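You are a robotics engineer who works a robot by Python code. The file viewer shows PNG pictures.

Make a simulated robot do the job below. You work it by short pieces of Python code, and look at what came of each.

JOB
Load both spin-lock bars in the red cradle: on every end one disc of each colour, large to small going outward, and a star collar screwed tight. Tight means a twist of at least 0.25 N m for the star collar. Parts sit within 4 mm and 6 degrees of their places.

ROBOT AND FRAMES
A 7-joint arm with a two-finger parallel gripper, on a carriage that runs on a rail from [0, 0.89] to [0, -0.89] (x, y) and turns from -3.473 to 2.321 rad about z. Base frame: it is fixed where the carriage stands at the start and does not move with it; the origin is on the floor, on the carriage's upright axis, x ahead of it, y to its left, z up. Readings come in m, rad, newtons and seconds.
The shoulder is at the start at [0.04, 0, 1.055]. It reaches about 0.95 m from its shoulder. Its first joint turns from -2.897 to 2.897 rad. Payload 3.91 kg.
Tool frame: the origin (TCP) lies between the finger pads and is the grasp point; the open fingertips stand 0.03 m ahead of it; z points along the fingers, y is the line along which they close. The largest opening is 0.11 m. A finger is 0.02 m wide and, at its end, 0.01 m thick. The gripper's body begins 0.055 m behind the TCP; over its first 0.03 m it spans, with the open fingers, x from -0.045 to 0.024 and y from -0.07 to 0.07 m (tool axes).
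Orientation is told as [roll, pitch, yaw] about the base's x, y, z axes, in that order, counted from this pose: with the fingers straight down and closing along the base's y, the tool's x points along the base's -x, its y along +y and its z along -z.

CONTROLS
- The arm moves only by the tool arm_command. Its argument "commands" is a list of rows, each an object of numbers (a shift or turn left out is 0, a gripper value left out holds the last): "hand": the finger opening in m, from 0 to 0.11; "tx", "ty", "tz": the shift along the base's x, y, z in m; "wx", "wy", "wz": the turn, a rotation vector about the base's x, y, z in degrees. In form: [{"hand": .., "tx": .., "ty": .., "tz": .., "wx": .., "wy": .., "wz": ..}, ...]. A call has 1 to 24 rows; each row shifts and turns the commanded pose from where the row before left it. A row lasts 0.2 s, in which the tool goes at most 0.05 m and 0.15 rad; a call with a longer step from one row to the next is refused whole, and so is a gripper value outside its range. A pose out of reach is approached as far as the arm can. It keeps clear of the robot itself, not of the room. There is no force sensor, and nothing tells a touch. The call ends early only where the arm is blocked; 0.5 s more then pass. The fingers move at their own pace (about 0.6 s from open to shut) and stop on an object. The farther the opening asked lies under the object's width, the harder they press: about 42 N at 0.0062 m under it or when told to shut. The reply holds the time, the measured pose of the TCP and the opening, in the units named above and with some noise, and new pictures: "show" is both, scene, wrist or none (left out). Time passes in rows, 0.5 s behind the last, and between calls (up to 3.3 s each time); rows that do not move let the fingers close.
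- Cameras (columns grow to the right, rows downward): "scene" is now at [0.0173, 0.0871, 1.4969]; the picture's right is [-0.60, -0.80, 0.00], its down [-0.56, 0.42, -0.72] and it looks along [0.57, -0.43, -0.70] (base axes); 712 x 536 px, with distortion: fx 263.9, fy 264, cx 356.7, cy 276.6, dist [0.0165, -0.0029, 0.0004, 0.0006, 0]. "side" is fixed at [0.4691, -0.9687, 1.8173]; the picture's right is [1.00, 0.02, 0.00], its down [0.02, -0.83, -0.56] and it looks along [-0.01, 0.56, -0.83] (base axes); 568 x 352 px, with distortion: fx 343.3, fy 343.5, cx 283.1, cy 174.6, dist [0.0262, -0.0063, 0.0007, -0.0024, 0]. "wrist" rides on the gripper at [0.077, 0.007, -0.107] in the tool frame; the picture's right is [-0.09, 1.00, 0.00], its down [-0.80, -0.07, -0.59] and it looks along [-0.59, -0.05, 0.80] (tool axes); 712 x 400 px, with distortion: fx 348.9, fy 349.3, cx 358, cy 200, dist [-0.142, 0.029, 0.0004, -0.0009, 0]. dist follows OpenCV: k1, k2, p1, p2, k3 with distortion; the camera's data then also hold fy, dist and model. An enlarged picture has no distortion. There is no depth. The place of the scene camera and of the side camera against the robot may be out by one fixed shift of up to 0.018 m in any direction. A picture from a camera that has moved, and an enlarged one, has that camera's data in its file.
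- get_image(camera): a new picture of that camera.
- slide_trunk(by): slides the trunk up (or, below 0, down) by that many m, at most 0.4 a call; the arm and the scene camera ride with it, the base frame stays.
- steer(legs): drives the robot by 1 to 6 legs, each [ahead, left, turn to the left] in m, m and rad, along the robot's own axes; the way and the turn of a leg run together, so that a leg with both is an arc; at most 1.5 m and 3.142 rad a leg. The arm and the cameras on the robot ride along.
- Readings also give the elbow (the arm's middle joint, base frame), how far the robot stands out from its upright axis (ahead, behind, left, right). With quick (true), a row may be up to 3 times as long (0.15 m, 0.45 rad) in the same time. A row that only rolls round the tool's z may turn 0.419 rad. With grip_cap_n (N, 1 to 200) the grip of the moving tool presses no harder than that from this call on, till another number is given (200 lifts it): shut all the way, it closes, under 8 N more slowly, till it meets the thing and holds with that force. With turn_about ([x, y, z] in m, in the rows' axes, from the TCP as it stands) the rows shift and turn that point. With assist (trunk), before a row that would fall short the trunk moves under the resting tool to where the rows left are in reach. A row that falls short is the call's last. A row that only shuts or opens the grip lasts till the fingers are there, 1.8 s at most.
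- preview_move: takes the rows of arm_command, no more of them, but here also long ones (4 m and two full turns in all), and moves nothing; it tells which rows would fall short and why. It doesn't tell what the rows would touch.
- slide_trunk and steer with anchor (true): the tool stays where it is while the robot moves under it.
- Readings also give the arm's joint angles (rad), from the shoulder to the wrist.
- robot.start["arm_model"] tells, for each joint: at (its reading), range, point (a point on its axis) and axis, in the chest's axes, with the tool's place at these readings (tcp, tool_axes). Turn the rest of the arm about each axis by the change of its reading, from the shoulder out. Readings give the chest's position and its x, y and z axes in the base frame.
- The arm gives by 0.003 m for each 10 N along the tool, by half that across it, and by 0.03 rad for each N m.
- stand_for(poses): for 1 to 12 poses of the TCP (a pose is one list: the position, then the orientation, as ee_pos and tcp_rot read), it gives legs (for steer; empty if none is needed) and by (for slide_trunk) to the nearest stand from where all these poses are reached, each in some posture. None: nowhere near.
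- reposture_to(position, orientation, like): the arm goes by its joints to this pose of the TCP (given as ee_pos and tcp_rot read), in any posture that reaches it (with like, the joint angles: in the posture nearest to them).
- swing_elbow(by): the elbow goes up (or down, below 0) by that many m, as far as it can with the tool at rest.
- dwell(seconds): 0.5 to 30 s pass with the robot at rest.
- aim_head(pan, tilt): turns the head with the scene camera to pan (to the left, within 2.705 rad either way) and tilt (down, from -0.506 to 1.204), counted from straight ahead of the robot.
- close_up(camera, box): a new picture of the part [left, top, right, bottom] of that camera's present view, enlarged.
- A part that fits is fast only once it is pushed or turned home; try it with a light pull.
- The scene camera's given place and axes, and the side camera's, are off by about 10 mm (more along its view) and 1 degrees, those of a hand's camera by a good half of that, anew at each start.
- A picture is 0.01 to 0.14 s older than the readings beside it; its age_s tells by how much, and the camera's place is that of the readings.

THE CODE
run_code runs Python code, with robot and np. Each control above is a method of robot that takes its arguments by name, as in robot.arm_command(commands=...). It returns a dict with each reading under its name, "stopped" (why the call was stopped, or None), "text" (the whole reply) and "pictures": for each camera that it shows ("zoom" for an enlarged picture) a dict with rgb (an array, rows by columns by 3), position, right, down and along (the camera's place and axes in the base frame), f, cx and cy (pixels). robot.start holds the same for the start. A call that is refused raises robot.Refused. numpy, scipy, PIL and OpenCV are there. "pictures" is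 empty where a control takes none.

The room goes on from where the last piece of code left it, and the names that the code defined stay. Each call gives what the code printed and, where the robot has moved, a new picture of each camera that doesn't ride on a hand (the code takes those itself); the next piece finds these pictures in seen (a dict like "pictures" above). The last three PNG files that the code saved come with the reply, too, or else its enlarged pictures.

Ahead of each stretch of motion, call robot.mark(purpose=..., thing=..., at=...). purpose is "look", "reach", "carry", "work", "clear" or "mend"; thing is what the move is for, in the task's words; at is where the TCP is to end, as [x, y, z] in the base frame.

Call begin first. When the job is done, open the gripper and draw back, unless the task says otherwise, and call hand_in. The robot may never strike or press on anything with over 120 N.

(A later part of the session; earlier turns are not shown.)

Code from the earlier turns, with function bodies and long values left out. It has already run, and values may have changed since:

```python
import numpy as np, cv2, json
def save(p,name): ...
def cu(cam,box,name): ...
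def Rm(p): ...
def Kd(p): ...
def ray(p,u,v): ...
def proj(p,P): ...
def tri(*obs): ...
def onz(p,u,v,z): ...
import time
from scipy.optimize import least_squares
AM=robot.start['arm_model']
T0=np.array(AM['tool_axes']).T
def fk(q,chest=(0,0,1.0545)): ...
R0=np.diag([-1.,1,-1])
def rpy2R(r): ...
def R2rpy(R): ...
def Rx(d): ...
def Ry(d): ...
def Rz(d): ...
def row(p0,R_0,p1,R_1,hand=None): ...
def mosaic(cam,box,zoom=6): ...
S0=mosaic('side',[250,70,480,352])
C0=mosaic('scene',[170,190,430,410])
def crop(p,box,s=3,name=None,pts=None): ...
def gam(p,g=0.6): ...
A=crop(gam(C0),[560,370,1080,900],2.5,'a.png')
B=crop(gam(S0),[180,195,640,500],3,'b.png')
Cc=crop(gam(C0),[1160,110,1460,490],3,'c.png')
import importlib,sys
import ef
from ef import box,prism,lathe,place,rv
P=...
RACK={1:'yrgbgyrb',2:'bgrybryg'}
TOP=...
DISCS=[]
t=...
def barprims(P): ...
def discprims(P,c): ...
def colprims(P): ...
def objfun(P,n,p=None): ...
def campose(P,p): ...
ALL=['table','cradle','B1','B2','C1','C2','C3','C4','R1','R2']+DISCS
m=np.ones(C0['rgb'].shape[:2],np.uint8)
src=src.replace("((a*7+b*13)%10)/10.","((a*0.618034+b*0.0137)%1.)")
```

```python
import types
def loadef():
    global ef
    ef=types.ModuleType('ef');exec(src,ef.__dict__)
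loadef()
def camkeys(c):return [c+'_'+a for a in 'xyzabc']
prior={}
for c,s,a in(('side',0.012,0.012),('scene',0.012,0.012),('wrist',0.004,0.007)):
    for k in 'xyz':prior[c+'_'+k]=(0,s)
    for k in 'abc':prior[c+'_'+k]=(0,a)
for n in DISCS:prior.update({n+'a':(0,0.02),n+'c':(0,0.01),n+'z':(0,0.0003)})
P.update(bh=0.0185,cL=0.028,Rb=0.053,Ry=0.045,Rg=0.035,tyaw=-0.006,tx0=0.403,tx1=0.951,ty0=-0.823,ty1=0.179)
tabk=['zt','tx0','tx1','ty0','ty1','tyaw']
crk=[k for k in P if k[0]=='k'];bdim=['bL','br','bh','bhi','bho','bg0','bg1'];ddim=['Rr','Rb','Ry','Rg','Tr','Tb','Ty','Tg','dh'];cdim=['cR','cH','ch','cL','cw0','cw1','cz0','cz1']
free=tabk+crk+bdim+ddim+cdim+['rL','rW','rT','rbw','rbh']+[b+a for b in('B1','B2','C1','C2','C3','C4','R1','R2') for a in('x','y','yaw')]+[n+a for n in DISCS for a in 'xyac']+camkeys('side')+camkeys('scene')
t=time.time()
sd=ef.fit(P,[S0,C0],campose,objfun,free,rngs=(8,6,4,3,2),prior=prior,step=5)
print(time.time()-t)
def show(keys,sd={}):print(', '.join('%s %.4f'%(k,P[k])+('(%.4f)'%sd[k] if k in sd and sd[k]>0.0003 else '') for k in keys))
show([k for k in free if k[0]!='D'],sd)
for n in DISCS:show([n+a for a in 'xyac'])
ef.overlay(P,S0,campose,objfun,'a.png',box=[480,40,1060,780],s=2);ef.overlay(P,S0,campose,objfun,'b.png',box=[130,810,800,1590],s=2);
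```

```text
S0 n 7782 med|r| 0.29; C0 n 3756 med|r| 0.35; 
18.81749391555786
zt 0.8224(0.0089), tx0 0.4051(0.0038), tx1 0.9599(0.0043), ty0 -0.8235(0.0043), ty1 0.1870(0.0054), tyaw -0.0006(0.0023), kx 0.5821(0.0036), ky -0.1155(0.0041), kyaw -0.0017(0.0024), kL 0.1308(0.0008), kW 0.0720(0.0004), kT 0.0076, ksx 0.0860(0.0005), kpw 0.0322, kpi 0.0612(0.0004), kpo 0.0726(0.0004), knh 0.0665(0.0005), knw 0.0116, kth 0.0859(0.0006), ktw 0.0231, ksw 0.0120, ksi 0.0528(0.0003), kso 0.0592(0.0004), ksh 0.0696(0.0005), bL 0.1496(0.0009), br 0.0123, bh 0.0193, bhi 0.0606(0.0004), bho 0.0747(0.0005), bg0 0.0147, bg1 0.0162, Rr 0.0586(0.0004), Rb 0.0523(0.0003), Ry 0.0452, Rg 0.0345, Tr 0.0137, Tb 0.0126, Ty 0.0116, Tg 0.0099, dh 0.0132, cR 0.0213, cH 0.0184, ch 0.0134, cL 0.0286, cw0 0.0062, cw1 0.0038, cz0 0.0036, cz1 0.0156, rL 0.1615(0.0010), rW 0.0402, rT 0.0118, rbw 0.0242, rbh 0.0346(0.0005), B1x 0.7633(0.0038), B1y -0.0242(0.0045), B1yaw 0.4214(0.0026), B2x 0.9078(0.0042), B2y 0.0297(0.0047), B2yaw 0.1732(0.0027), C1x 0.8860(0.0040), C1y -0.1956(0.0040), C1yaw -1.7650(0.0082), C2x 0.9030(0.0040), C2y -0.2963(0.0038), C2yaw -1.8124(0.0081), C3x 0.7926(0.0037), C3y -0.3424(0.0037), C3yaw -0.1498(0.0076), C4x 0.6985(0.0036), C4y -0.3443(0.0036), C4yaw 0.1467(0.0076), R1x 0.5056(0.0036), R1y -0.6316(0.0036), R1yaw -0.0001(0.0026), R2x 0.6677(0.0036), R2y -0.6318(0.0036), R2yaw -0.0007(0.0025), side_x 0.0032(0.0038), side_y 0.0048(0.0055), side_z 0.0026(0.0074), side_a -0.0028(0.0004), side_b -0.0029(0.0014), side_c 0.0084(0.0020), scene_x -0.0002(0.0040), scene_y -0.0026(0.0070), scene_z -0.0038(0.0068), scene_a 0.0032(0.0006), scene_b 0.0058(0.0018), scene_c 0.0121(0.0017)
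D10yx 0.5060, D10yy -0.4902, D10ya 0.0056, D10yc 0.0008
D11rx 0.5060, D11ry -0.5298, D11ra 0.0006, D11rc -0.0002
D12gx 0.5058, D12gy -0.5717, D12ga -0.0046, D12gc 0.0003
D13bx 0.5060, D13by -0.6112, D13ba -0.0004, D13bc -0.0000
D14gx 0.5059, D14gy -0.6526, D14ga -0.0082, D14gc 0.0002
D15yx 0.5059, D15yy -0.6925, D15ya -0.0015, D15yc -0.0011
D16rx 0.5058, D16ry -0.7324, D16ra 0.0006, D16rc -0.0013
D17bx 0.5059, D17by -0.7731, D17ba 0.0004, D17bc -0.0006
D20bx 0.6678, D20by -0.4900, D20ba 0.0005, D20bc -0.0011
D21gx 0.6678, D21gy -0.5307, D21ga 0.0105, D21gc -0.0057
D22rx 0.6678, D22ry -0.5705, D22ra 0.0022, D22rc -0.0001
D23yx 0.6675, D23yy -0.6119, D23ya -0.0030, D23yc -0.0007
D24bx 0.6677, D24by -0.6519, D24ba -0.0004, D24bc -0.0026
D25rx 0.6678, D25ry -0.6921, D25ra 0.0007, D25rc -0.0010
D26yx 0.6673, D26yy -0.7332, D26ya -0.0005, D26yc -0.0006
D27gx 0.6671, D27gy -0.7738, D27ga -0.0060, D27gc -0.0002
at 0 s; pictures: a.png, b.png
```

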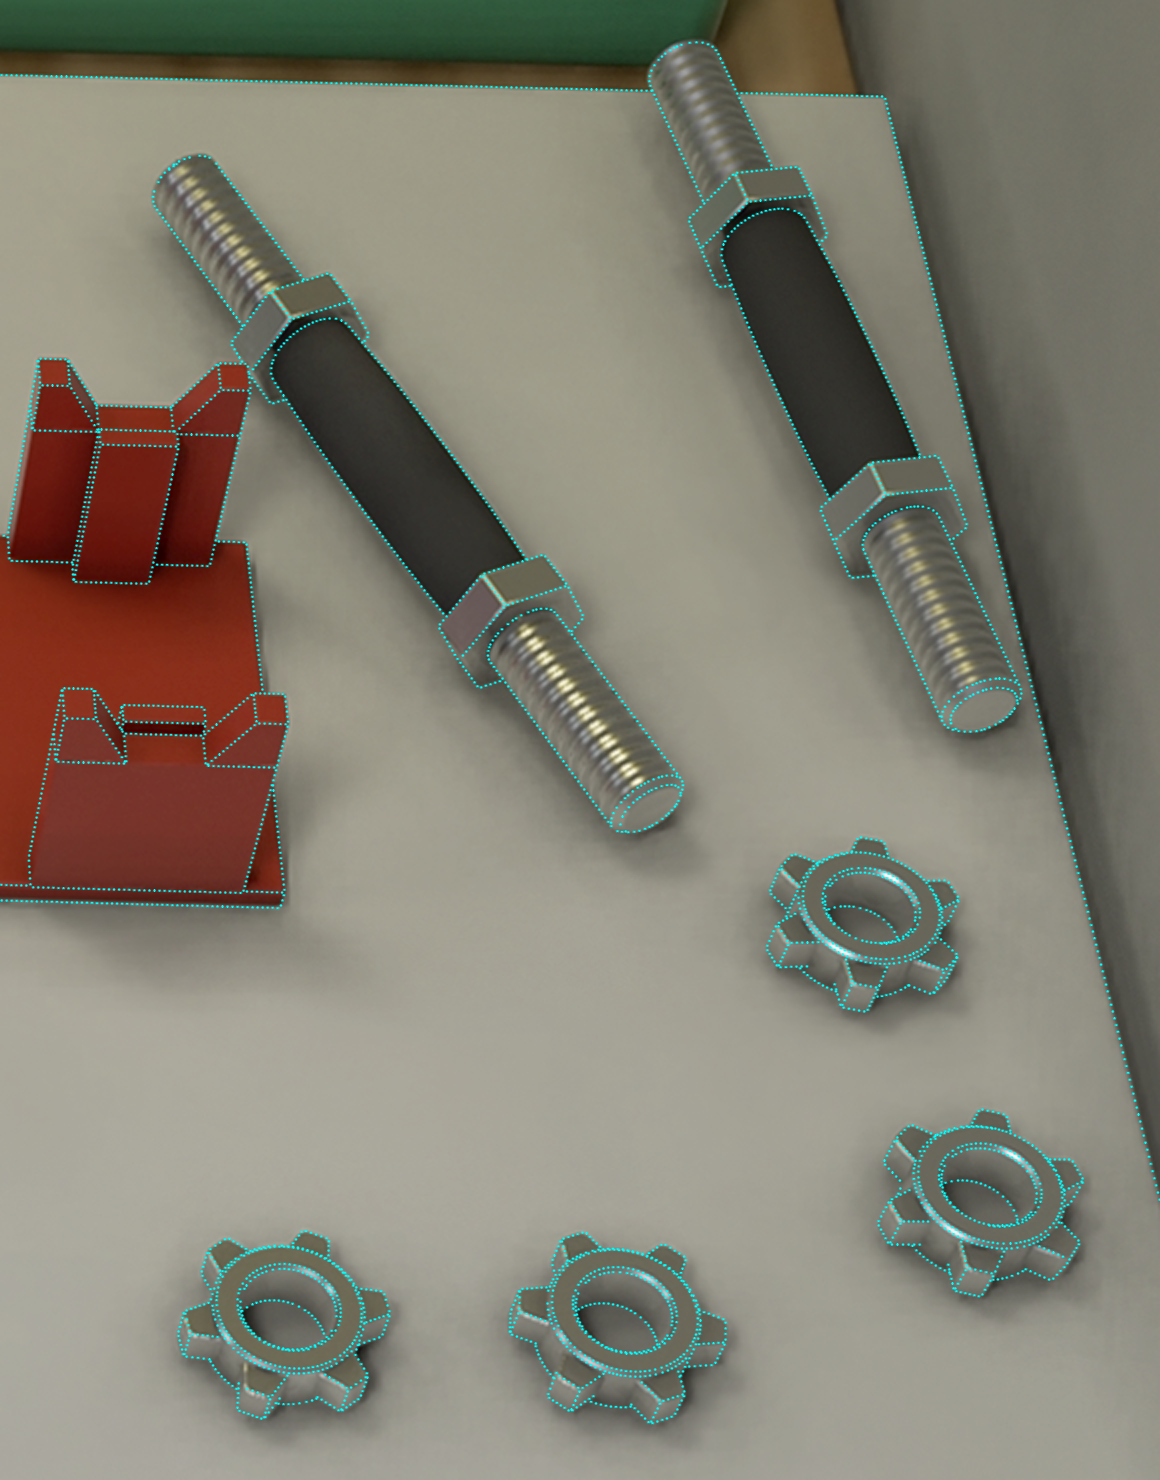

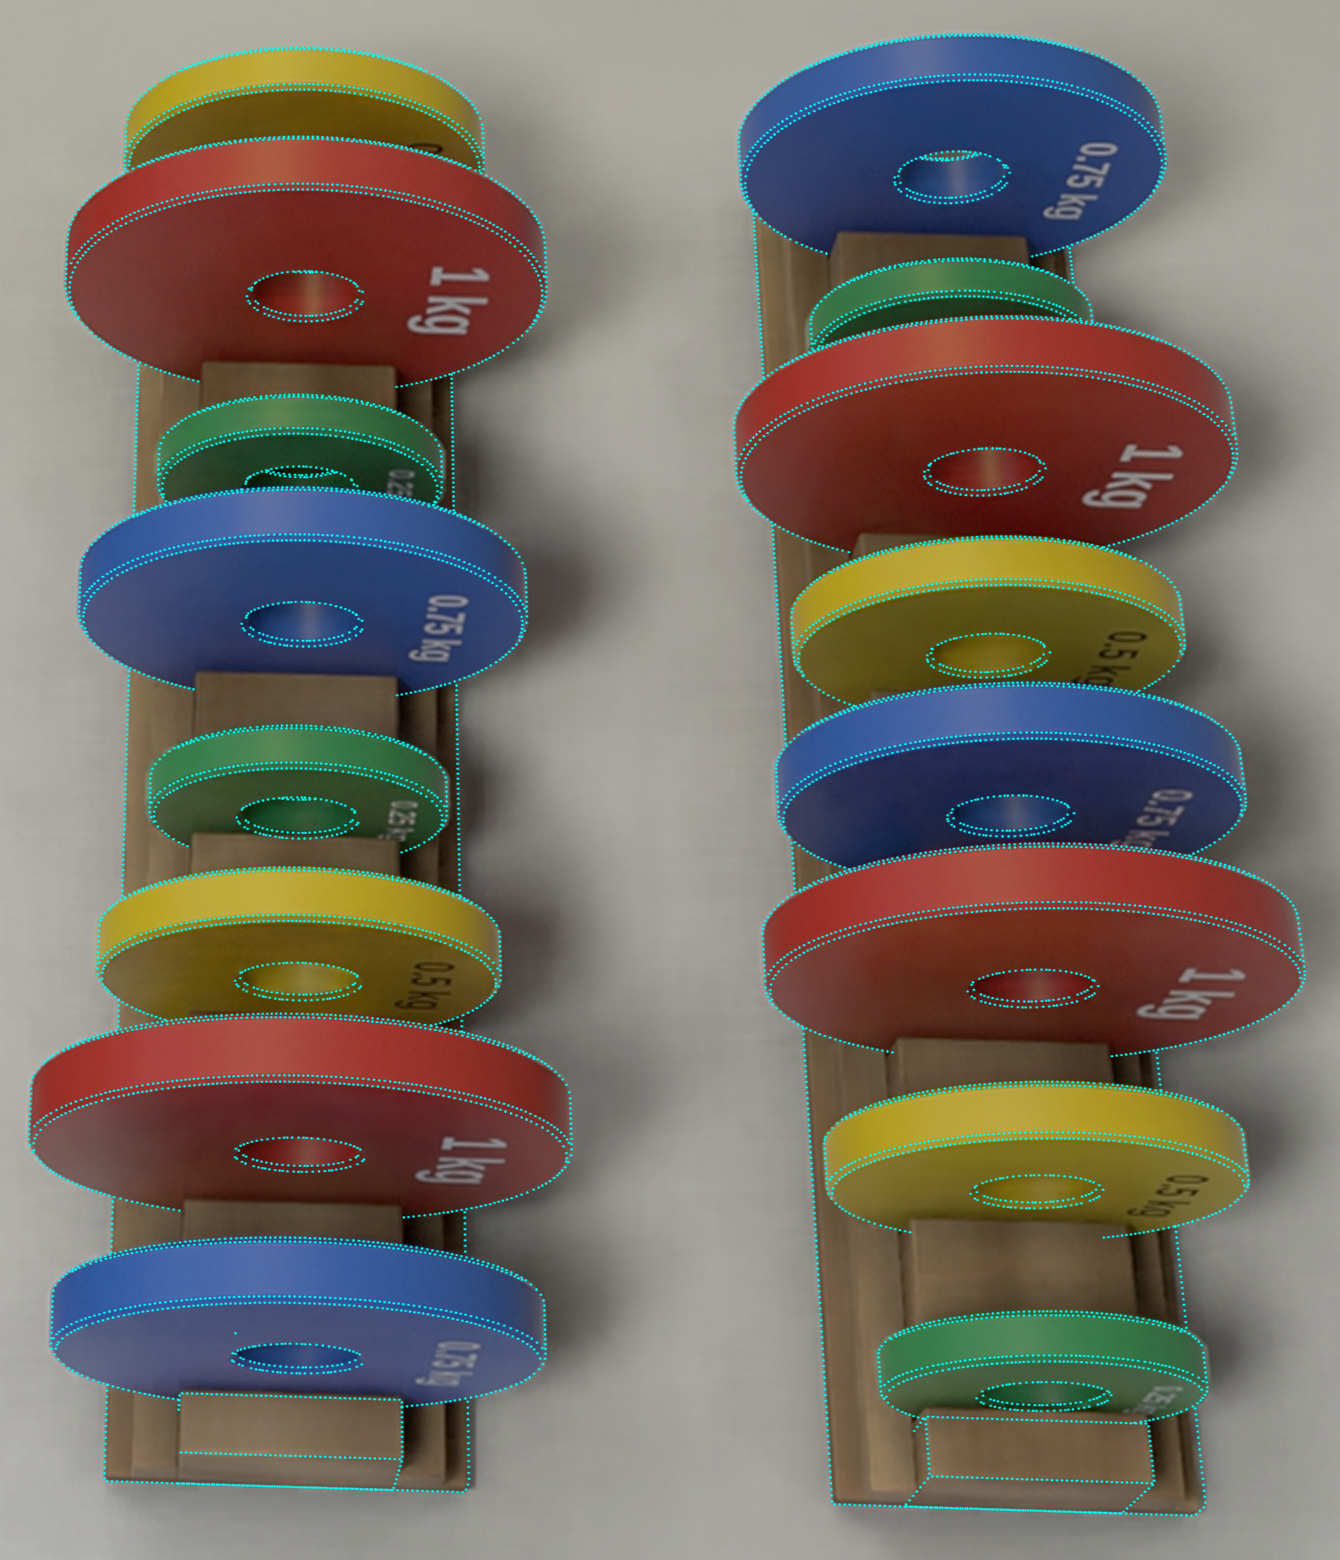

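```python
def readings(n=1):
    rs=[robot.get_image(camera='wrist') for _ in range(n)];return rs
rs=readings(5)
for r in rs:print(r['t'],r['ee_pos'],r['tcp_rot'],r['opening'],r['pictures']['wrist']['position'],r['pictures']['wrist']['along'],r['chest position'])
r=robot.close_up(camera='wrist',box=[0,0,356,200]);print(r.keys(),r['text'])
SH=mosaic('side',[75,60,175,210]);CH=mosaic('scene',[495,150,650,310]);W0=mosaic('wrist',[0,0,712,400],2)
crop(gam(SH,0.45),[0,0,2000,2000],1.5,'a.png');crop(gam(CH,0.45),[0,0,2000,2000],1.3,'b.png');save(gam(W0),'c.png')
print(W0['spread'])
```

```text
Traceback (most recent call last):
  File "code14", line 5, in <module>
    for r in rs:print(r['t'],r['ee_pos'],r['tcp_rot'],r['opening'],r['pictures']['wrist']['position'],r['pictures']['wrist']['along'],r['chest position'])
                      ~^^^^^
KeyError: 't'
at 0 s; pictures: none, as the robot has not moved
```

```python
for r in rs:print(r.keys(),r['text'],r['pictures']['wrist']['position'],r['pictures']['wrist']['along'])
r=robot.close_up(camera='wrist',box=[0,0,356,200]);print(r.keys(),r['text'])
SH=mosaic('side',[75,60,175,210]);CH=mosaic('scene',[495,150,650,310]);W0=mosaic('wrist',[0,0,712,400],2)
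SHc=crop(gam(SH,0.45),[0,0,2000,2000],1.5,'a.png');CHc=crop(gam(CH,0.45),[0,0,2000,2000],1.3,'b.png');save(gam(W0),'c.png')
print(W0['spread'],W0['position'],W0['along'])
```

```text
dict_keys(['stopped', 'text', 'taken', 'pictures']) taken [ 0.0357 -0.4644  1.2077] [ 0.5915 -0.052  -0.8047]
dict_keys(['stopped', 'text', 'taken', 'pictures']) taken [ 0.0357 -0.4644  1.2077] [ 0.5915 -0.052  -0.8047]
dict_keys(['stopped', 'text', 'taken', 'pictures']) taken [ 0.0357 -0.4644  1.2077] [ 0.5915 -0.052  -0.8047]
dict_keys(['stopped', 'text', 'taken', 'pictures']) taken [ 0.0357 -0.4644  1.2077] [ 0.5915 -0.052  -0.8047]
dict_keys(['stopped', 'text', 'taken', 'pictures']) taken [ 0.0357 -0.4644  1.2077] [ 0.5915 -0.052  -0.8047]
dict_keys(['stopped', 'text', '1.66 times; it has an f, cx and cy of its own', 'pictures']) 1.66 times; it has an f, cx and cy of its own
[0. 0. 0.] [ 0.0357 -0.4644  1.2077] [ 0.5915 -0.052  -0.8047]
at 0 s; pictures: a.png, b.png, c.png
```

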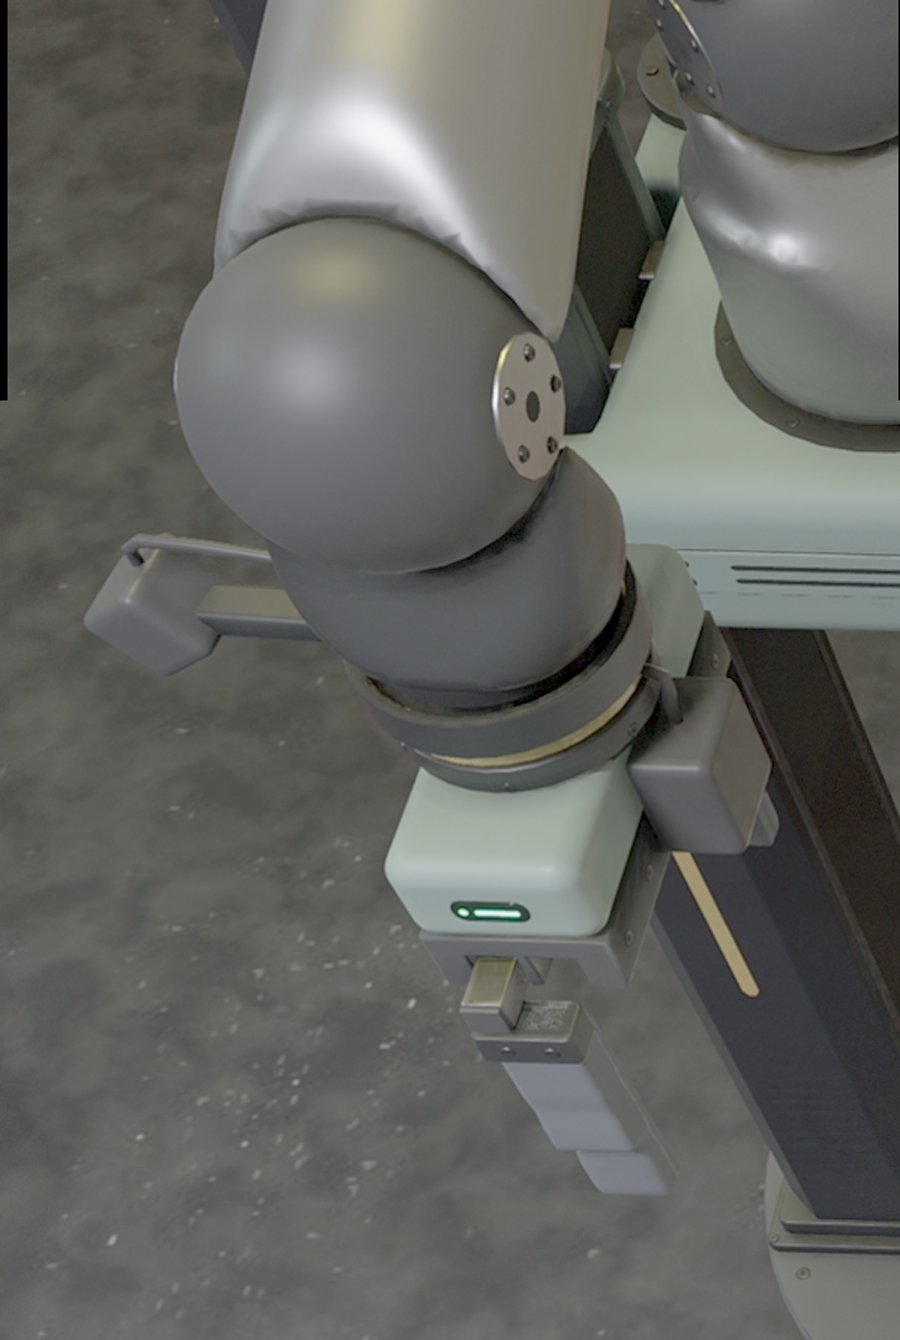

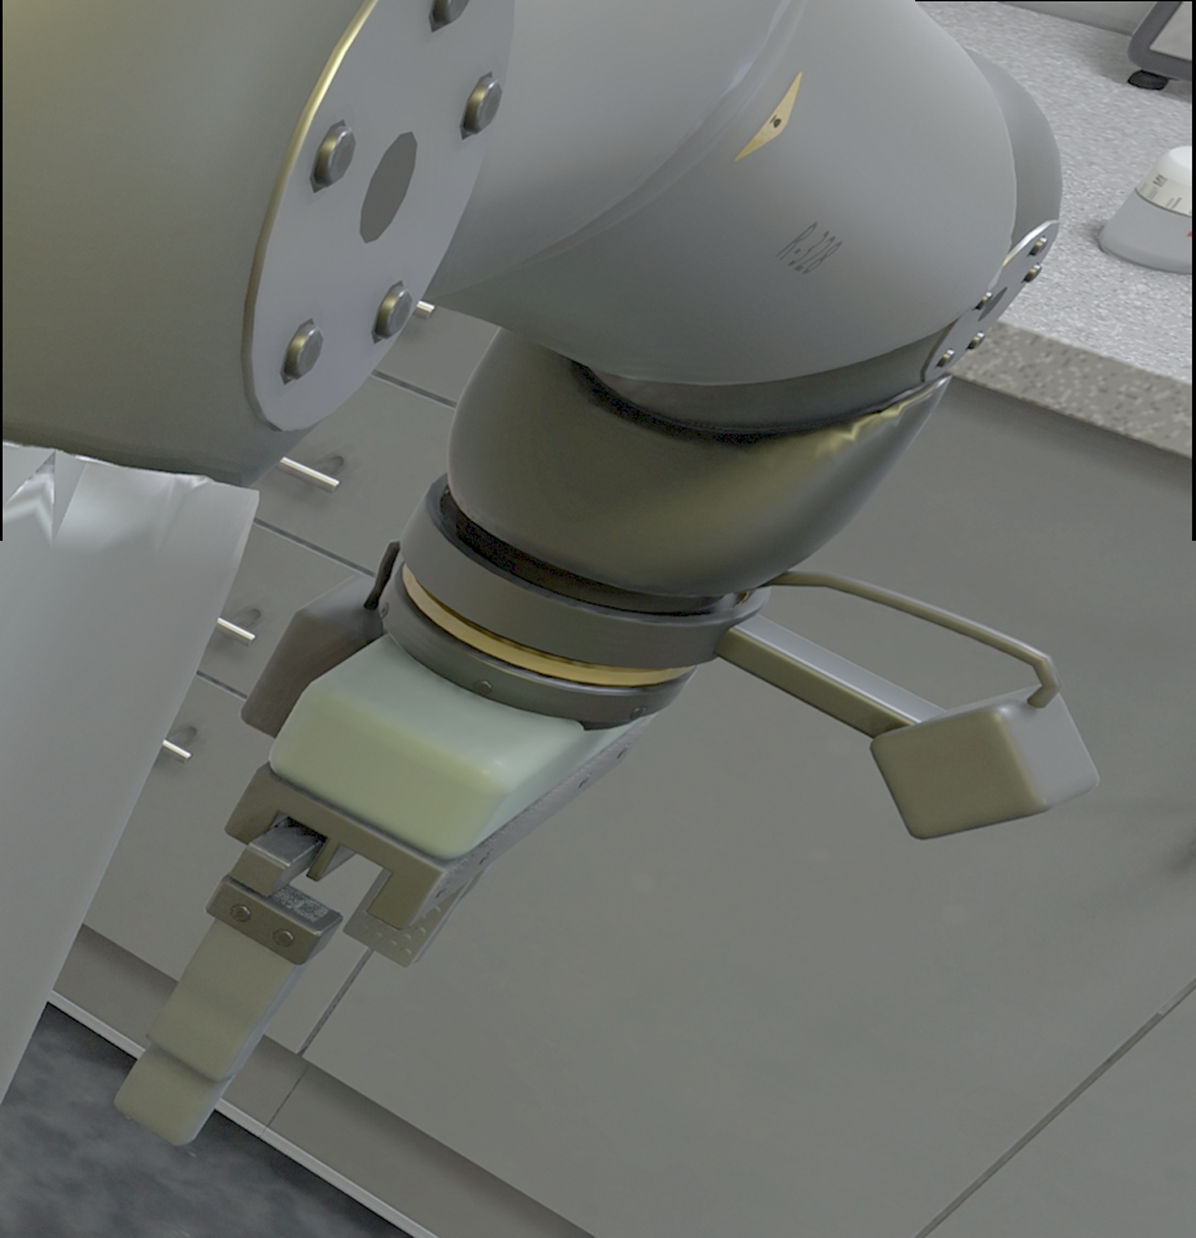

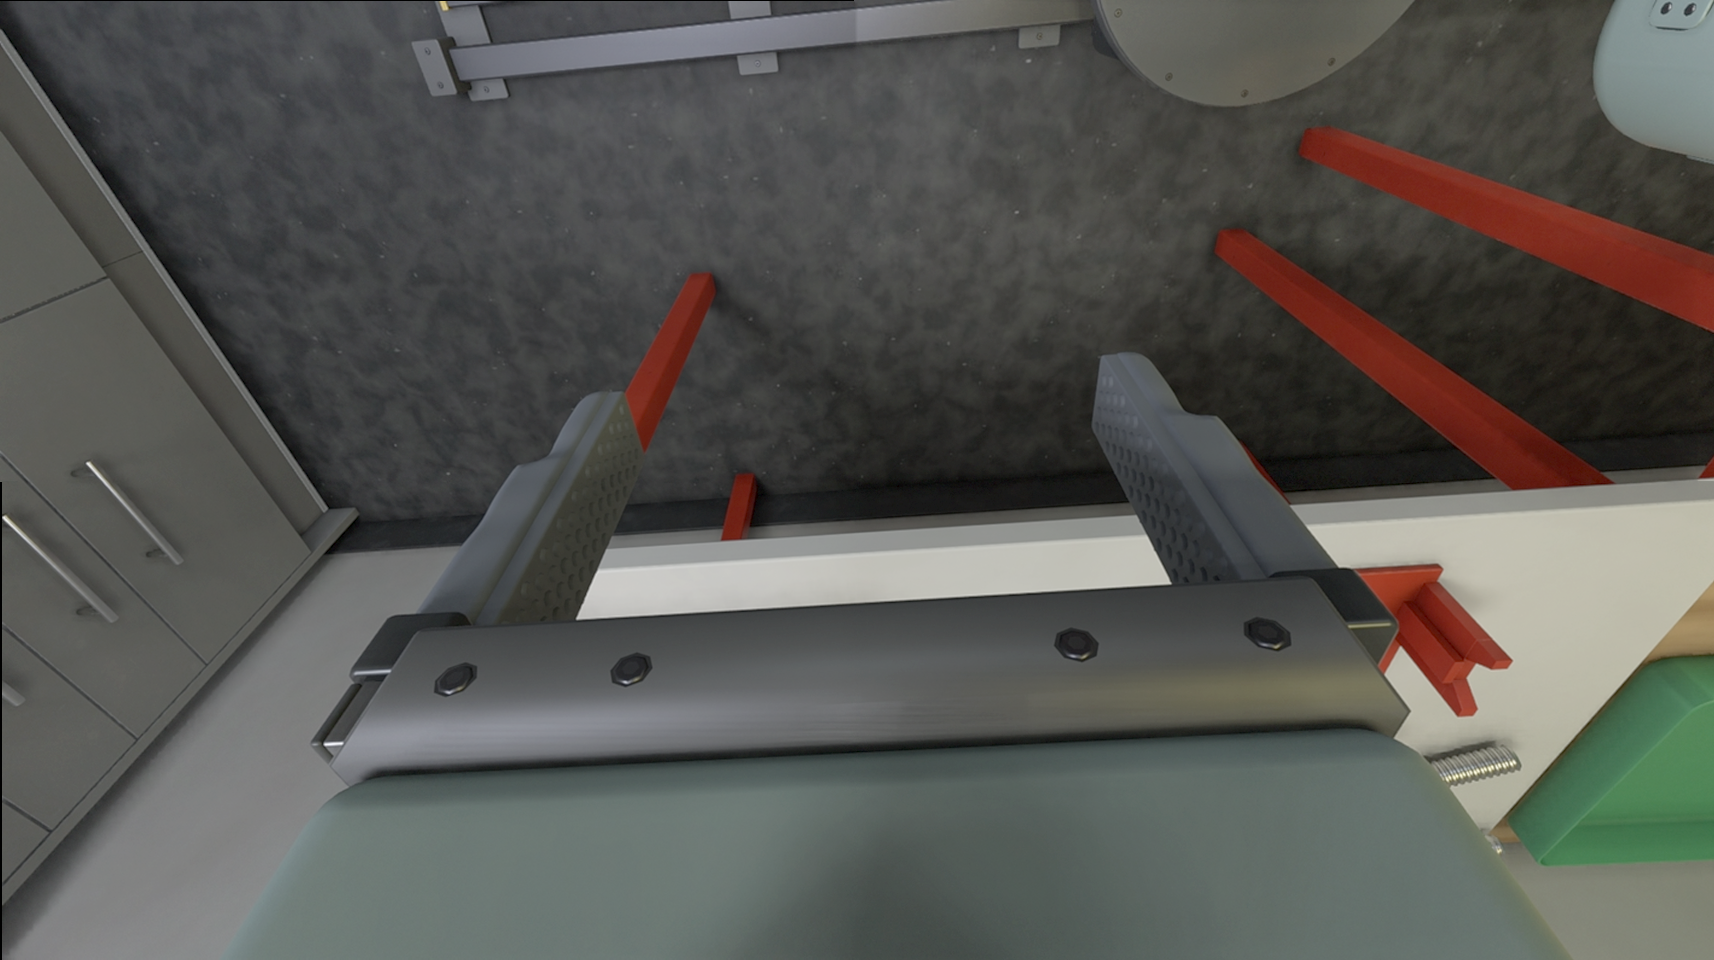

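```python
def cal(p):
    o,R=campose(P,p);q=dict(p);q.update(position=o,right=R[0],down=R[1],along=R[2]);return q
def onplane(p,u,v,n,d):
    o,w=ray(p,u,v);n=np.array(n,float);return o+w*(d-n@o)/(n@w)
TP0=np.array([0.1142,-0.4717,1.1008])
def tl(X):return R0.T@(X-TP0)
s_,c_,w_=cal(SHc),cal(CHc),cal(W0)
print('rail +y,+x corner low',tl(tri((c_,408,929),(w_,1312,577))[0]),'up',tl(tri((c_,449,868),(w_,1410,711))[0]))
for u in[(415,630),(331,764),(1312,577),(1410,711)]:print('wrist rail',tl(onplane(w_,*u,[1,0,0],TP0[0]-0.021)))
for u in[(624,392),(1101,356)]:print('wrist pad',tl(onplane(w_,*u,[1,0,0],TP0[0]-0.01)))
for u in[(643,455),(1093,422)]:print('wrist pad far',tl(onplane(w_,*u,[1,0,0],TP0[0]+0.01)))
for u in[(419,934),(610,938),(626,987),(447,982)]:print('side rail',tl(onplane(s_,*u,[0,1,0],TP0[1]-0.06)))
for u in[(598,1193),(668,1194),(557,1148),(630,1150)]:print('side finger',tl(onplane(s_,*u,[0,1,0],TP0[1]-0.066)))
for u in[(267,764),(449,868),(408,929),(225,829)]:print('scene rail',tl(onplane(c_,*u,[0,1,0],TP0[1]+0.06)))
for u in[(114,1103),(183,1145)]:print('scene finger',tl(onplane(c_,*u,[0,1,0],TP0[1]+0.064)))
print('cam box',tl(tri((c_,985,770),(s_,160,605))[0]),tl(tri((c_,1098,780),(s_,85,622))[0]),tl(tri((c_,1045,660),(s_,128,540))[0]))
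```

```text
rail +y,+x corner low [ 0.015   0.0513 -0.054 ] up [ 0.0147  0.0509 -0.0722]
wrist rail [ 0.021  -0.0498 -0.0518]
wrist rail [ 0.021  -0.0492 -0.0688]
wrist rail [ 0.021   0.0516 -0.052 ]
wrist rail [ 0.021   0.0515 -0.069 ]
wrist pad [ 0.01   -0.0493  0.0243]
wrist pad [0.01   0.051  0.0238]
wrist pad far [-0.01   -0.0521  0.03  ]
wrist pad far [-0.01    0.0533  0.0301]
side rail [ 0.0065 -0.06   -0.0908]
side rail [-0.0411 -0.06   -0.0912]
side rail [-0.0382 -0.06   -0.07  ]
side rail [ 0.0072 -0.06   -0.0701]
side finger [-0.002  -0.066   0.0224]
side finger [-0.0215 -0.066   0.0219]
side finger [ 0.0014 -0.066  -0.0009]
side finger [-0.0184 -0.066  -0.0009]
scene rail [-0.0332  0.06   -0.0854]
scene rail [ 0.0121  0.06   -0.0837]
scene rail [ 0.0123  0.06   -0.0643]
scene rail [-0.034   0.06   -0.0639]
scene finger [-0.0224  0.064   0.0265]
scene finger [-0.0021  0.064   0.0255]
cam box [ 0.0756  0.0099 -0.131 ] [ 0.0905  0.0011 -0.1339] [ 0.0712  0.0084 -0.1559]
at 0 s; pictures: none, as the robot has not moved
```

```python
P.update(hrx=0.023,hry=0.053,hrz0=-0.074,hrz1=-0.055,hfx=0.01,hft=0.03,hbx=0.024,hby=0.058,hbz0=-0.112,hbz1=-0.074,hsr=0.048,hcr=0.040,hcz0=-0.137,hcz1=-0.123,rT=0.005,dz=0.0118,hpx=0.0095)
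def zlathe(prof,n=32):return place([lathe(prof,n)],(0,0,0),rv([np.pi/2,0,0]))[0]
def handprims(P,op,det=True):
    o=[box(-P['hrx'],P['hrx'],-P['hry'],P['hry'],P['hrz0'],P['hrz1']),
       box(-P['hbx'],P['hbx'],-P['hby'],P['hby'],P['hbz0'],P['hbz1'])+('none',),
       box(-0.047,-0.024,-0.02,0.02,-0.11,-0.075)+('none',),
       zlathe([(P['hcr'],P['hcz0']),(P['hcr'],P['hcz1'])])+('sil',),
       zlathe([(0.037,-0.123),(0.037,-0.11)])+('none',),
       zlathe([(0.033,-0.137),(0.042,-0.15),(0.045,-0.18)])+('none',),
       zlathe([(P['hsr']*np.cos(a),-0.205+P['hsr']*np.sin(a)) for a in np.linspace(-1.5,1.5,13)])+('none',)]
    for s in(-1,1):
        h=op/2;Y=lambda a,b:sorted([s*(h+a),s*(h+b)])
        o.append(box(-P['hpx'],P['hpx'],*Y(0,0.003),-0.04,P['hft'])+('sil',))
        o.append(box(-0.0093,0.0093,*Y(0.002,0.0095),-0.04,P['hft']-0.0005)+('none',))
        o.append(box(-0.0102,0.0102,*Y(0.003,0.014),-0.045,0.011)+('none',))
        o.append(box(-0.0135,0.0135,*Y(-0.001,0.015),-0.052,-0.04)+('none',))
    return o
def toolpose(P,p):
    t,R=p['tcp']
    if 'hshot' in p:
        s=p['hshot'];return t+np.array([P[s+'_x'],P[s+'_y'],P[s+'_z']]),rv([P[s+'_a'],P[s+'_b'],P[s+'_c']])@R
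    return t,R
_objfun0=objfun
def objfun(P,n,p=None):
    if p is not None and n in p.get('custom',{}):return p['custom'][n](P,p)
    if n=='hand':return place(handprims(P,p['op']),*toolpose(P,p))
    if n[0]=='D':return place(discprims(P,n[3]),(P[n+'x'],P[n+'y'],P['zt']+P['dz']+P['R'+n[3]]+P[n+'z']),rv([P[n+'a'],0,P[n+'c']]))
    return _objfun0(P,n,p)
# wrist camera: nominal mount in the tool frame
Rw=np.array([W0['right'],W0['down'],W0['along']]);U,_,Vt=np.linalg.svd(Rw);Rw=U@Vt
st=robot.start;Rt=rpy2R(st['tcp_rot'])
print('mount via readings',Rt.T@(W0['position']-np.array(st['ee_pos'])),Rw@Rt)
print('mount via arm model',T0.T@(W0['position']-np.array(AM['tcp'])-np.array([0,0,1.0545])),Rw@T0)
for p,n in((SH,'SH'),(CH,'CH'),(W0,'W0')):p.update(tcp=(TP0,R0),op=0.11,objs=['hand'],name=n)
Pb=dict(P)
# shift the standing cameras by the measured offset, and the table's things with them
def shiftworld(d):
    for c,p in(('side',S0),('scene',C0)):
        e=Rm(p)@d
        for i,a in enumerate('xyz'):P[c+'_'+a]+=e[i]
    P['zt']+=d[2]
    for k in['tx0','tx1','kx']+[n+'x' for n in['B1','B2','C1','C2','C3','C4','R1','R2']+DISCS]:P[k]+=d[0]
    for k in['ty0','ty1','ky']+[n+'y' for n in['B1','B2','C1','C2','C3','C4','R1','R2']+DISCS]:P[k]+=d[1]
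shiftworld(np.array([-0.011,0,0]))
ef.overlay(P,SH,campose,objfun,'a.png',box=[0,100,600,900],s=1.6,g=0.45);ef.overlay(P,CH,campose,objfun,'b.png',box=[0,200,900,950],s=1.4,g=0.45);ef.overlay(P,W0,campose,objfun,'c.png');
```

```text
mount via readings [ 0.0782  0.0073 -0.1068] [[-0.0871  0.9962 -0.0016]
 [-0.8016 -0.0711 -0.5936]
 [-0.5915 -0.0504  0.8048]]
mount via arm model [ 0.0788  0.0071 -0.1071] [[-0.0872  0.9962 -0.0007]
 [-0.8014 -0.0705 -0.594 ]
 [-0.5918 -0.0513  0.8045]]
at 0 s; pictures: a.png, b.png, c.png
```

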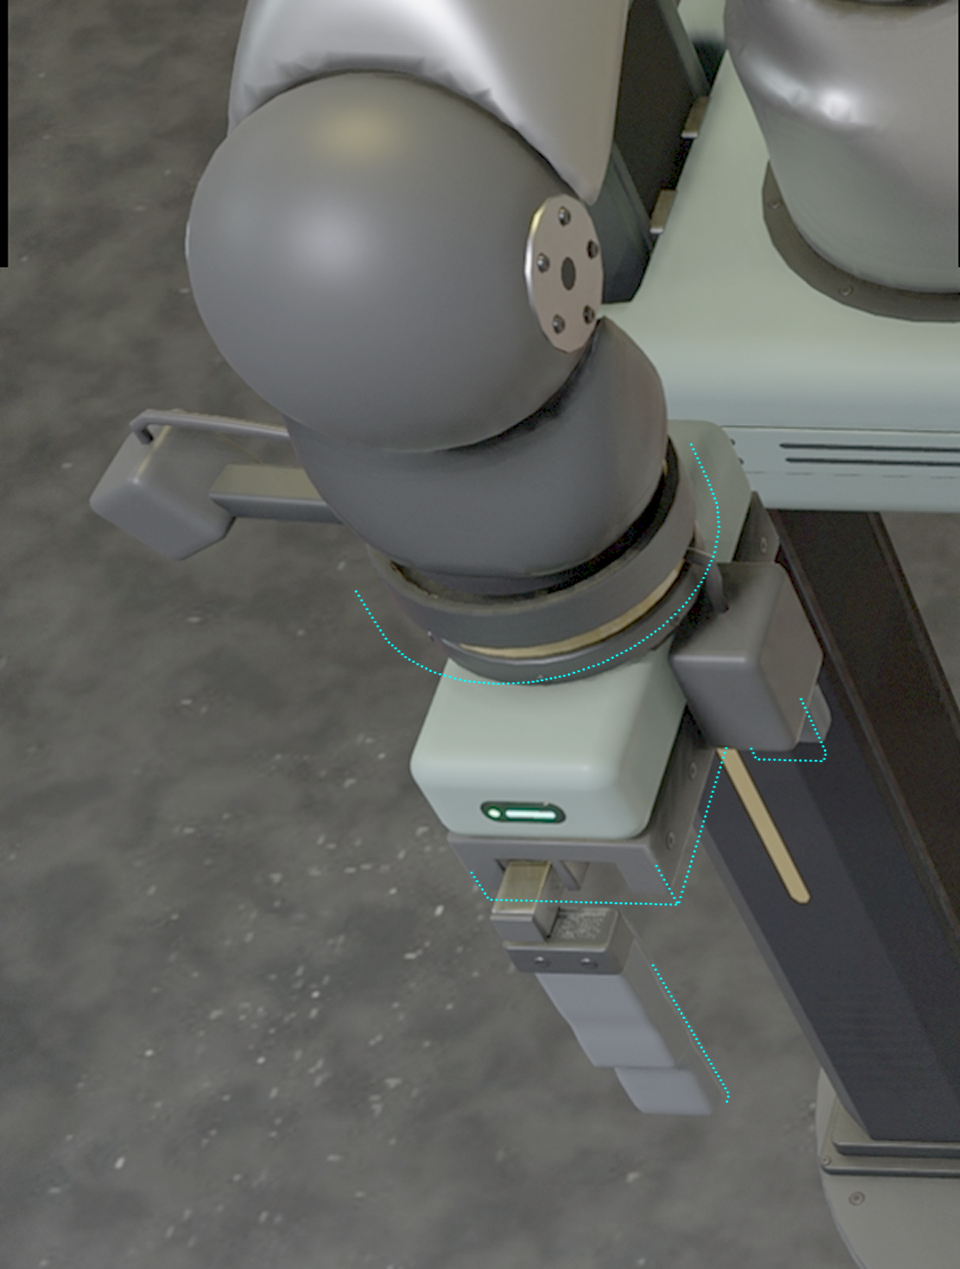

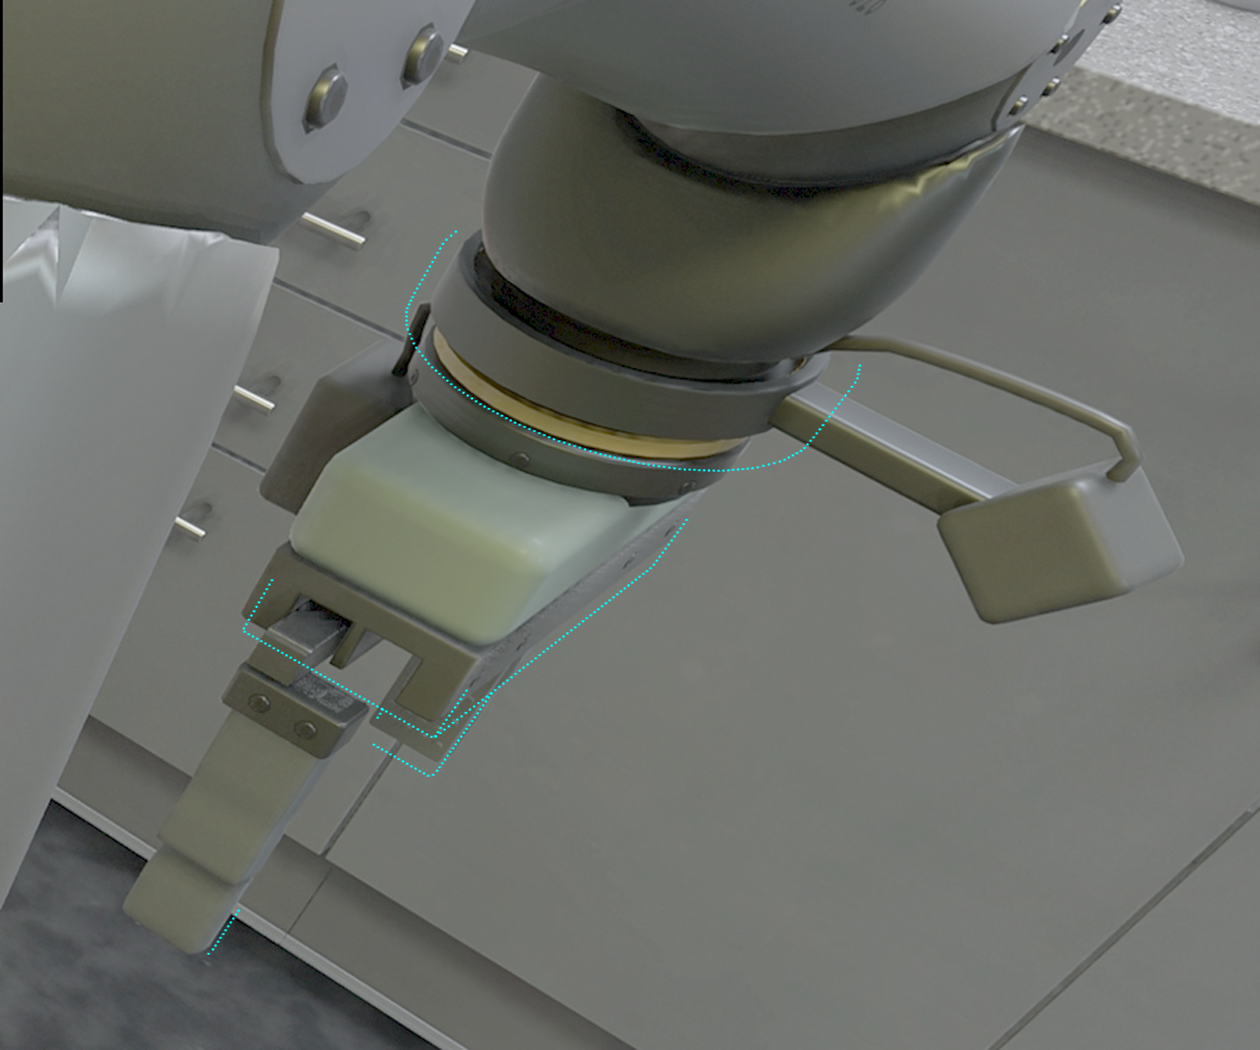

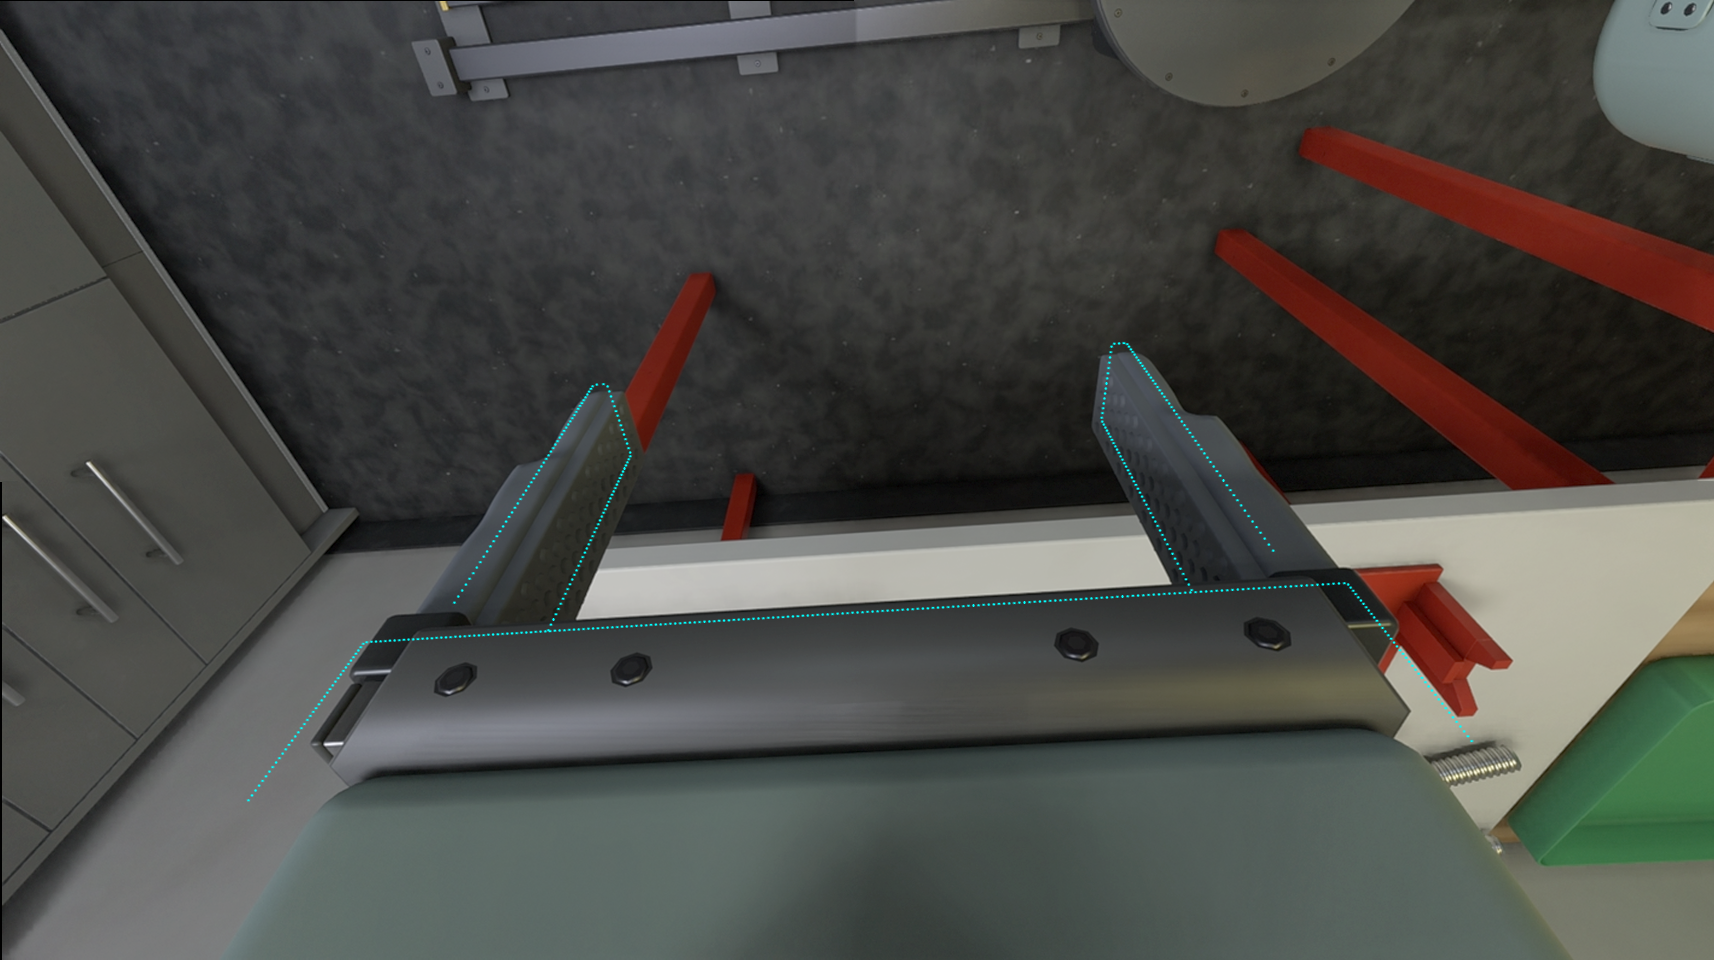

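```python
for p,n in((SHc,'side'),(CHc,'scene')):p['cam']=n
obs=[(W0,(1,-1,1),(415,630)),(W0,(1,1,1),(1312,577)),(W0,(1,-1,0),(331,764)),(W0,(1,1,0),(1410,711)),
(SHc,(1,-1,0),(419,934)),(SHc,(-1,-1,0),(610,938)),(SHc,(-1,-1,1),(626,987)),(SHc,(1,-1,1),(447,982)),
(CHc,(-1,1,0),(267,764)),(CHc,(1,1,0),(449,868)),(CHc,(1,1,1),(408,929)),(CHc,(-1,1,1),(225,829)),
(W0,(1,-1,2),(624,392)),(W0,(1,1,2),(1101,356)),(W0,(-1,-1,2),(643,455)),(W0,(-1,1,2),(1093,422)),(CHc,(-1,-1,2),(344,930)),(CHc,(1,-1,2),(407,968))]
ks=['hrx','hry','hrz0','hrz1','hpx']+camkeys('wrist')+[c+'_'+a for c in('side','scene') for a in'xyz']
x0=np.array([P[k] for k in ks])
def f(x):
    Q=dict(P);Q.update(zip(ks,x));r=[]
    for p,(a,b,c),uv in obs:
        X=np.array([a*Q['hrx'],b*Q['hry'],Q['hrz1'] if c else Q['hrz0']]) if c<2 else np.array([a*Q['hpx'],b*0.055,0.03])
        r+=list((ef.pj(p,*campose(Q,p),(TP0+R0@X)[None])[0]-uv)/1.5)
    r+=[(Q[k]-prior[k][0])/prior[k][1] for k in camkeys('wrist')]
    r+=list((x-x0)[-6:]/0.006)
    return np.array(r)
s=least_squares(f,x0,x_scale=0.001);print(dict(zip(ks,s.x.round(4))));print(s.fun.round(1))
```

```text
{'hrx': np.float64(0.023), 'hry': np.float64(0.0541), 'hrz0': np.float64(-0.0734), 'hrz1': np.float64(-0.055), 'hpx': np.float64(0.0091), 'wrist_x': np.float64(-0.0019), 'wrist_y': np.float64(-0.001), 'wrist_z': np.float64(-0.0093), 'wrist_a': np.float64(0.004), 'wrist_b': np.float64(-0.0057), 'wrist_c': np.float64(0.0022), 'side_x': np.float64(-0.0109), 'side_y': np.float64(0.0089), 'side_z': np.float64(0.0146), 'scene_x': np.float64(0.0111), 'scene_y': np.float64(0.0081), 'scene_z': np.float64(-0.0002)}
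[ 2.1 -0.7 -0.9 -0.8 -1.9  1.2  0.4  0.2  1.   1.7 -3.5  2.3  1.8 -2.1  0.7 -1.9 -3.8  3.3  0.5  1.1  1.3 -1.2  2.1 -1.9  0.6 -0.8 -0.1 -0.5  1.7
 -0.  -1.   1.   0.8  0.4 -0.8 -2.  -0.5 -0.2 -2.3  0.6 -0.8  0.3 -0.5  0.7  2.   0.8  0.8  1.7]
at 0 s; pictures: none, as the robot has not moved
```

```python
P.update(zip(ks,s.x));P.update(hcr=0.0355,hcz0=-0.141,hcz1=-0.128)
# move table things to follow the new side/scene offsets
ef.fit(P,[S0,C0],campose,objfun,['zt','kx','ky']+tabk[1:]+[b+a for b in('B1','B2','C1','C2','C3','C4','R1','R2') for a in('x','y')]+[n+a for n in DISCS for a in 'xy'],rngs=(0.1,),verbose=False,iters=0) if False else None
d_old={c:Rm(p).T@np.array([Pb[c+'_'+a] for a in'xyz']) for c,p in(('side',S0),('scene',C0))}
d_new={c:Rm(p).T@np.array([P[c+'_'+a] for a in'xyz']) for c,p in(('side',S0),('scene',C0))}
print({c:d_new[c]-d_old[c] for c in d_old})
dm=np.mean([d_new[c]-d_old[c] for c in d_old],axis=0)
for c,p in(('side',S0),('scene',C0)):
    for a in'xyz':P[c+'_'+a]=Pb[c+'_'+a]
for k in Pb:
    if k in['zt','tx0','tx1','kx','ty0','ty1','ky'] or k[0] in'BCRD':P[k]=Pb[k]
shiftworld(dm)
hk=['hrx','hry','hrz0','hpx','hcr','hcz0','hcz1']
W0['objs']=['hand','table','cradle'];W0['rs']=1.5
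free=tabk+crk+bdim+ddim+cdim+['dz','rL','rW','rT','rbw','rbh']+[b+a for b in('B1','B2','C1','C2','C3','C4','R1','R2') for a in('x','y','yaw')]+[n+a for n in DISCS for a in 'xyac']+camkeys('side')+camkeys('scene')+camkeys('wrist')+hk
prior.update(wrist_z=(0,0.008))
SH['wt']=CH['wt']=3
sd=ef.fit(P,[S0,C0,SH,CH,W0],campose,objfun,free,rngs=(9,6,4,3,2),prior=prior,step=5)
show([k for k in free if k[0]!='D'],sd)
ef.overlay(P,SH,campose,objfun,'a.png',box=[150,300,600,900],s=1.6,g=0.45);ef.overlay(P,CH,campose,objfun,'b.png',box=[0,300,700,950],s=1.4,g=0.45);ef.overlay(P,W0,campose,objfun,'c.png');
```

```text
{'side': array([-0.0142,  0.0031, -0.0123]), 'scene': array([-0.0106, -0.0062, -0.0102])}
S0 n 7794 med|r| 0.30; C0 n 3753 med|r| 0.33; SH n 123 med|r| 0.36; CH n 223 med|r| 0.52; W0 n 1112 med|r| 0.24; 
zt 0.8085(0.0010), tx0 0.3950(0.0008), tx1 0.9537(0.0025), ty0 -0.8273(0.0012), ty1 0.1905(0.0020), tyaw -0.0006(0.0008), kx 0.5733(0.0014), ky -0.1147(0.0013), kyaw -0.0012(0.0010), kL 0.1318(0.0004), kW 0.0726, kT 0.0079, ksx 0.0865, kpw 0.0324, kpi 0.0616, kpo 0.0731, knh 0.0676(0.0003), knw 0.0117, kth 0.0869(0.0003), ktw 0.0233, ksw 0.0122, ksi 0.0532, kso 0.0596, ksh 0.0705(0.0003), bL 0.1507(0.0005), br 0.0124, bh 0.0195, bhi 0.0610, bho 0.0752, bg0 0.0148, bg1 0.0163, Rr 0.0590, Rb 0.0527, Ry 0.0455, Rg 0.0349, Tr 0.0138, Tb 0.0127, Ty 0.0117, Tg 0.0100, dh 0.0133, cR 0.0214, cH 0.0187, ch 0.0136, cL 0.0288, cw0 0.0063, cw1 0.0038, cz0 0.0038, cz1 0.0158, dz 0.0124, rL 0.1624(0.0005), rW 0.0407, rT 0.0044(0.0015), rbw 0.0243, rbh 0.0348(0.0005), B1x 0.7558(0.0019), B1y -0.0225(0.0016), B1yaw 0.4213(0.0013), B2x 0.9013(0.0023), B2y 0.0320(0.0018), B2yaw 0.1729(0.0015), C1x 0.8792(0.0023), C1y -0.1950(0.0012), C1yaw -1.7652(0.0080), C2x 0.8964(0.0024), C2y -0.2965(0.0010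), C2yaw -1.8122(0.0079), C3x 0.7852(0.0020), C3y -0.3428(0.0008), C3yaw -0.1491(0.0074), C4x 0.6905(0.0017), C4y -0.3448(0.0007), C4yaw 0.1475(0.0073), R1x 0.4965(0.0012), R1y -0.6342(0.0006), R1yaw -0.0006(0.0014), R2x 0.6597(0.0017), R2y -0.6344(0.0007), R2yaw -0.0009(0.0012), side_x -0.0060(0.0014), side_y 0.0123(0.0004), side_z 0.0055(0.0026), side_a -0.0027(0.0003), side_b -0.0025(0.0007), side_c 0.0081(0.0007), scene_x 0.0064(0.0011), scene_y 0.0108(0.0004), scene_z -0.0063(0.0018), scene_a 0.0042(0.0004), scene_b 0.0066(0.0007), scene_c 0.0125(0.0006), wrist_x -0.0020, wrist_y -0.0008, wrist_z -0.0077, wrist_a -0.0037(0.0007), wrist_b -0.0068(0.0009), wrist_c 0.0028(0.0007), hrx 0.0243, hry 0.0524, hrz0 -0.0526, hpx 0.0098, hcr 0.0354, hcz0 -0.1466(0.0200), hcz1 -0.1293(0.0004)
at 0 s; pictures: a.png, b.png, c.png
```

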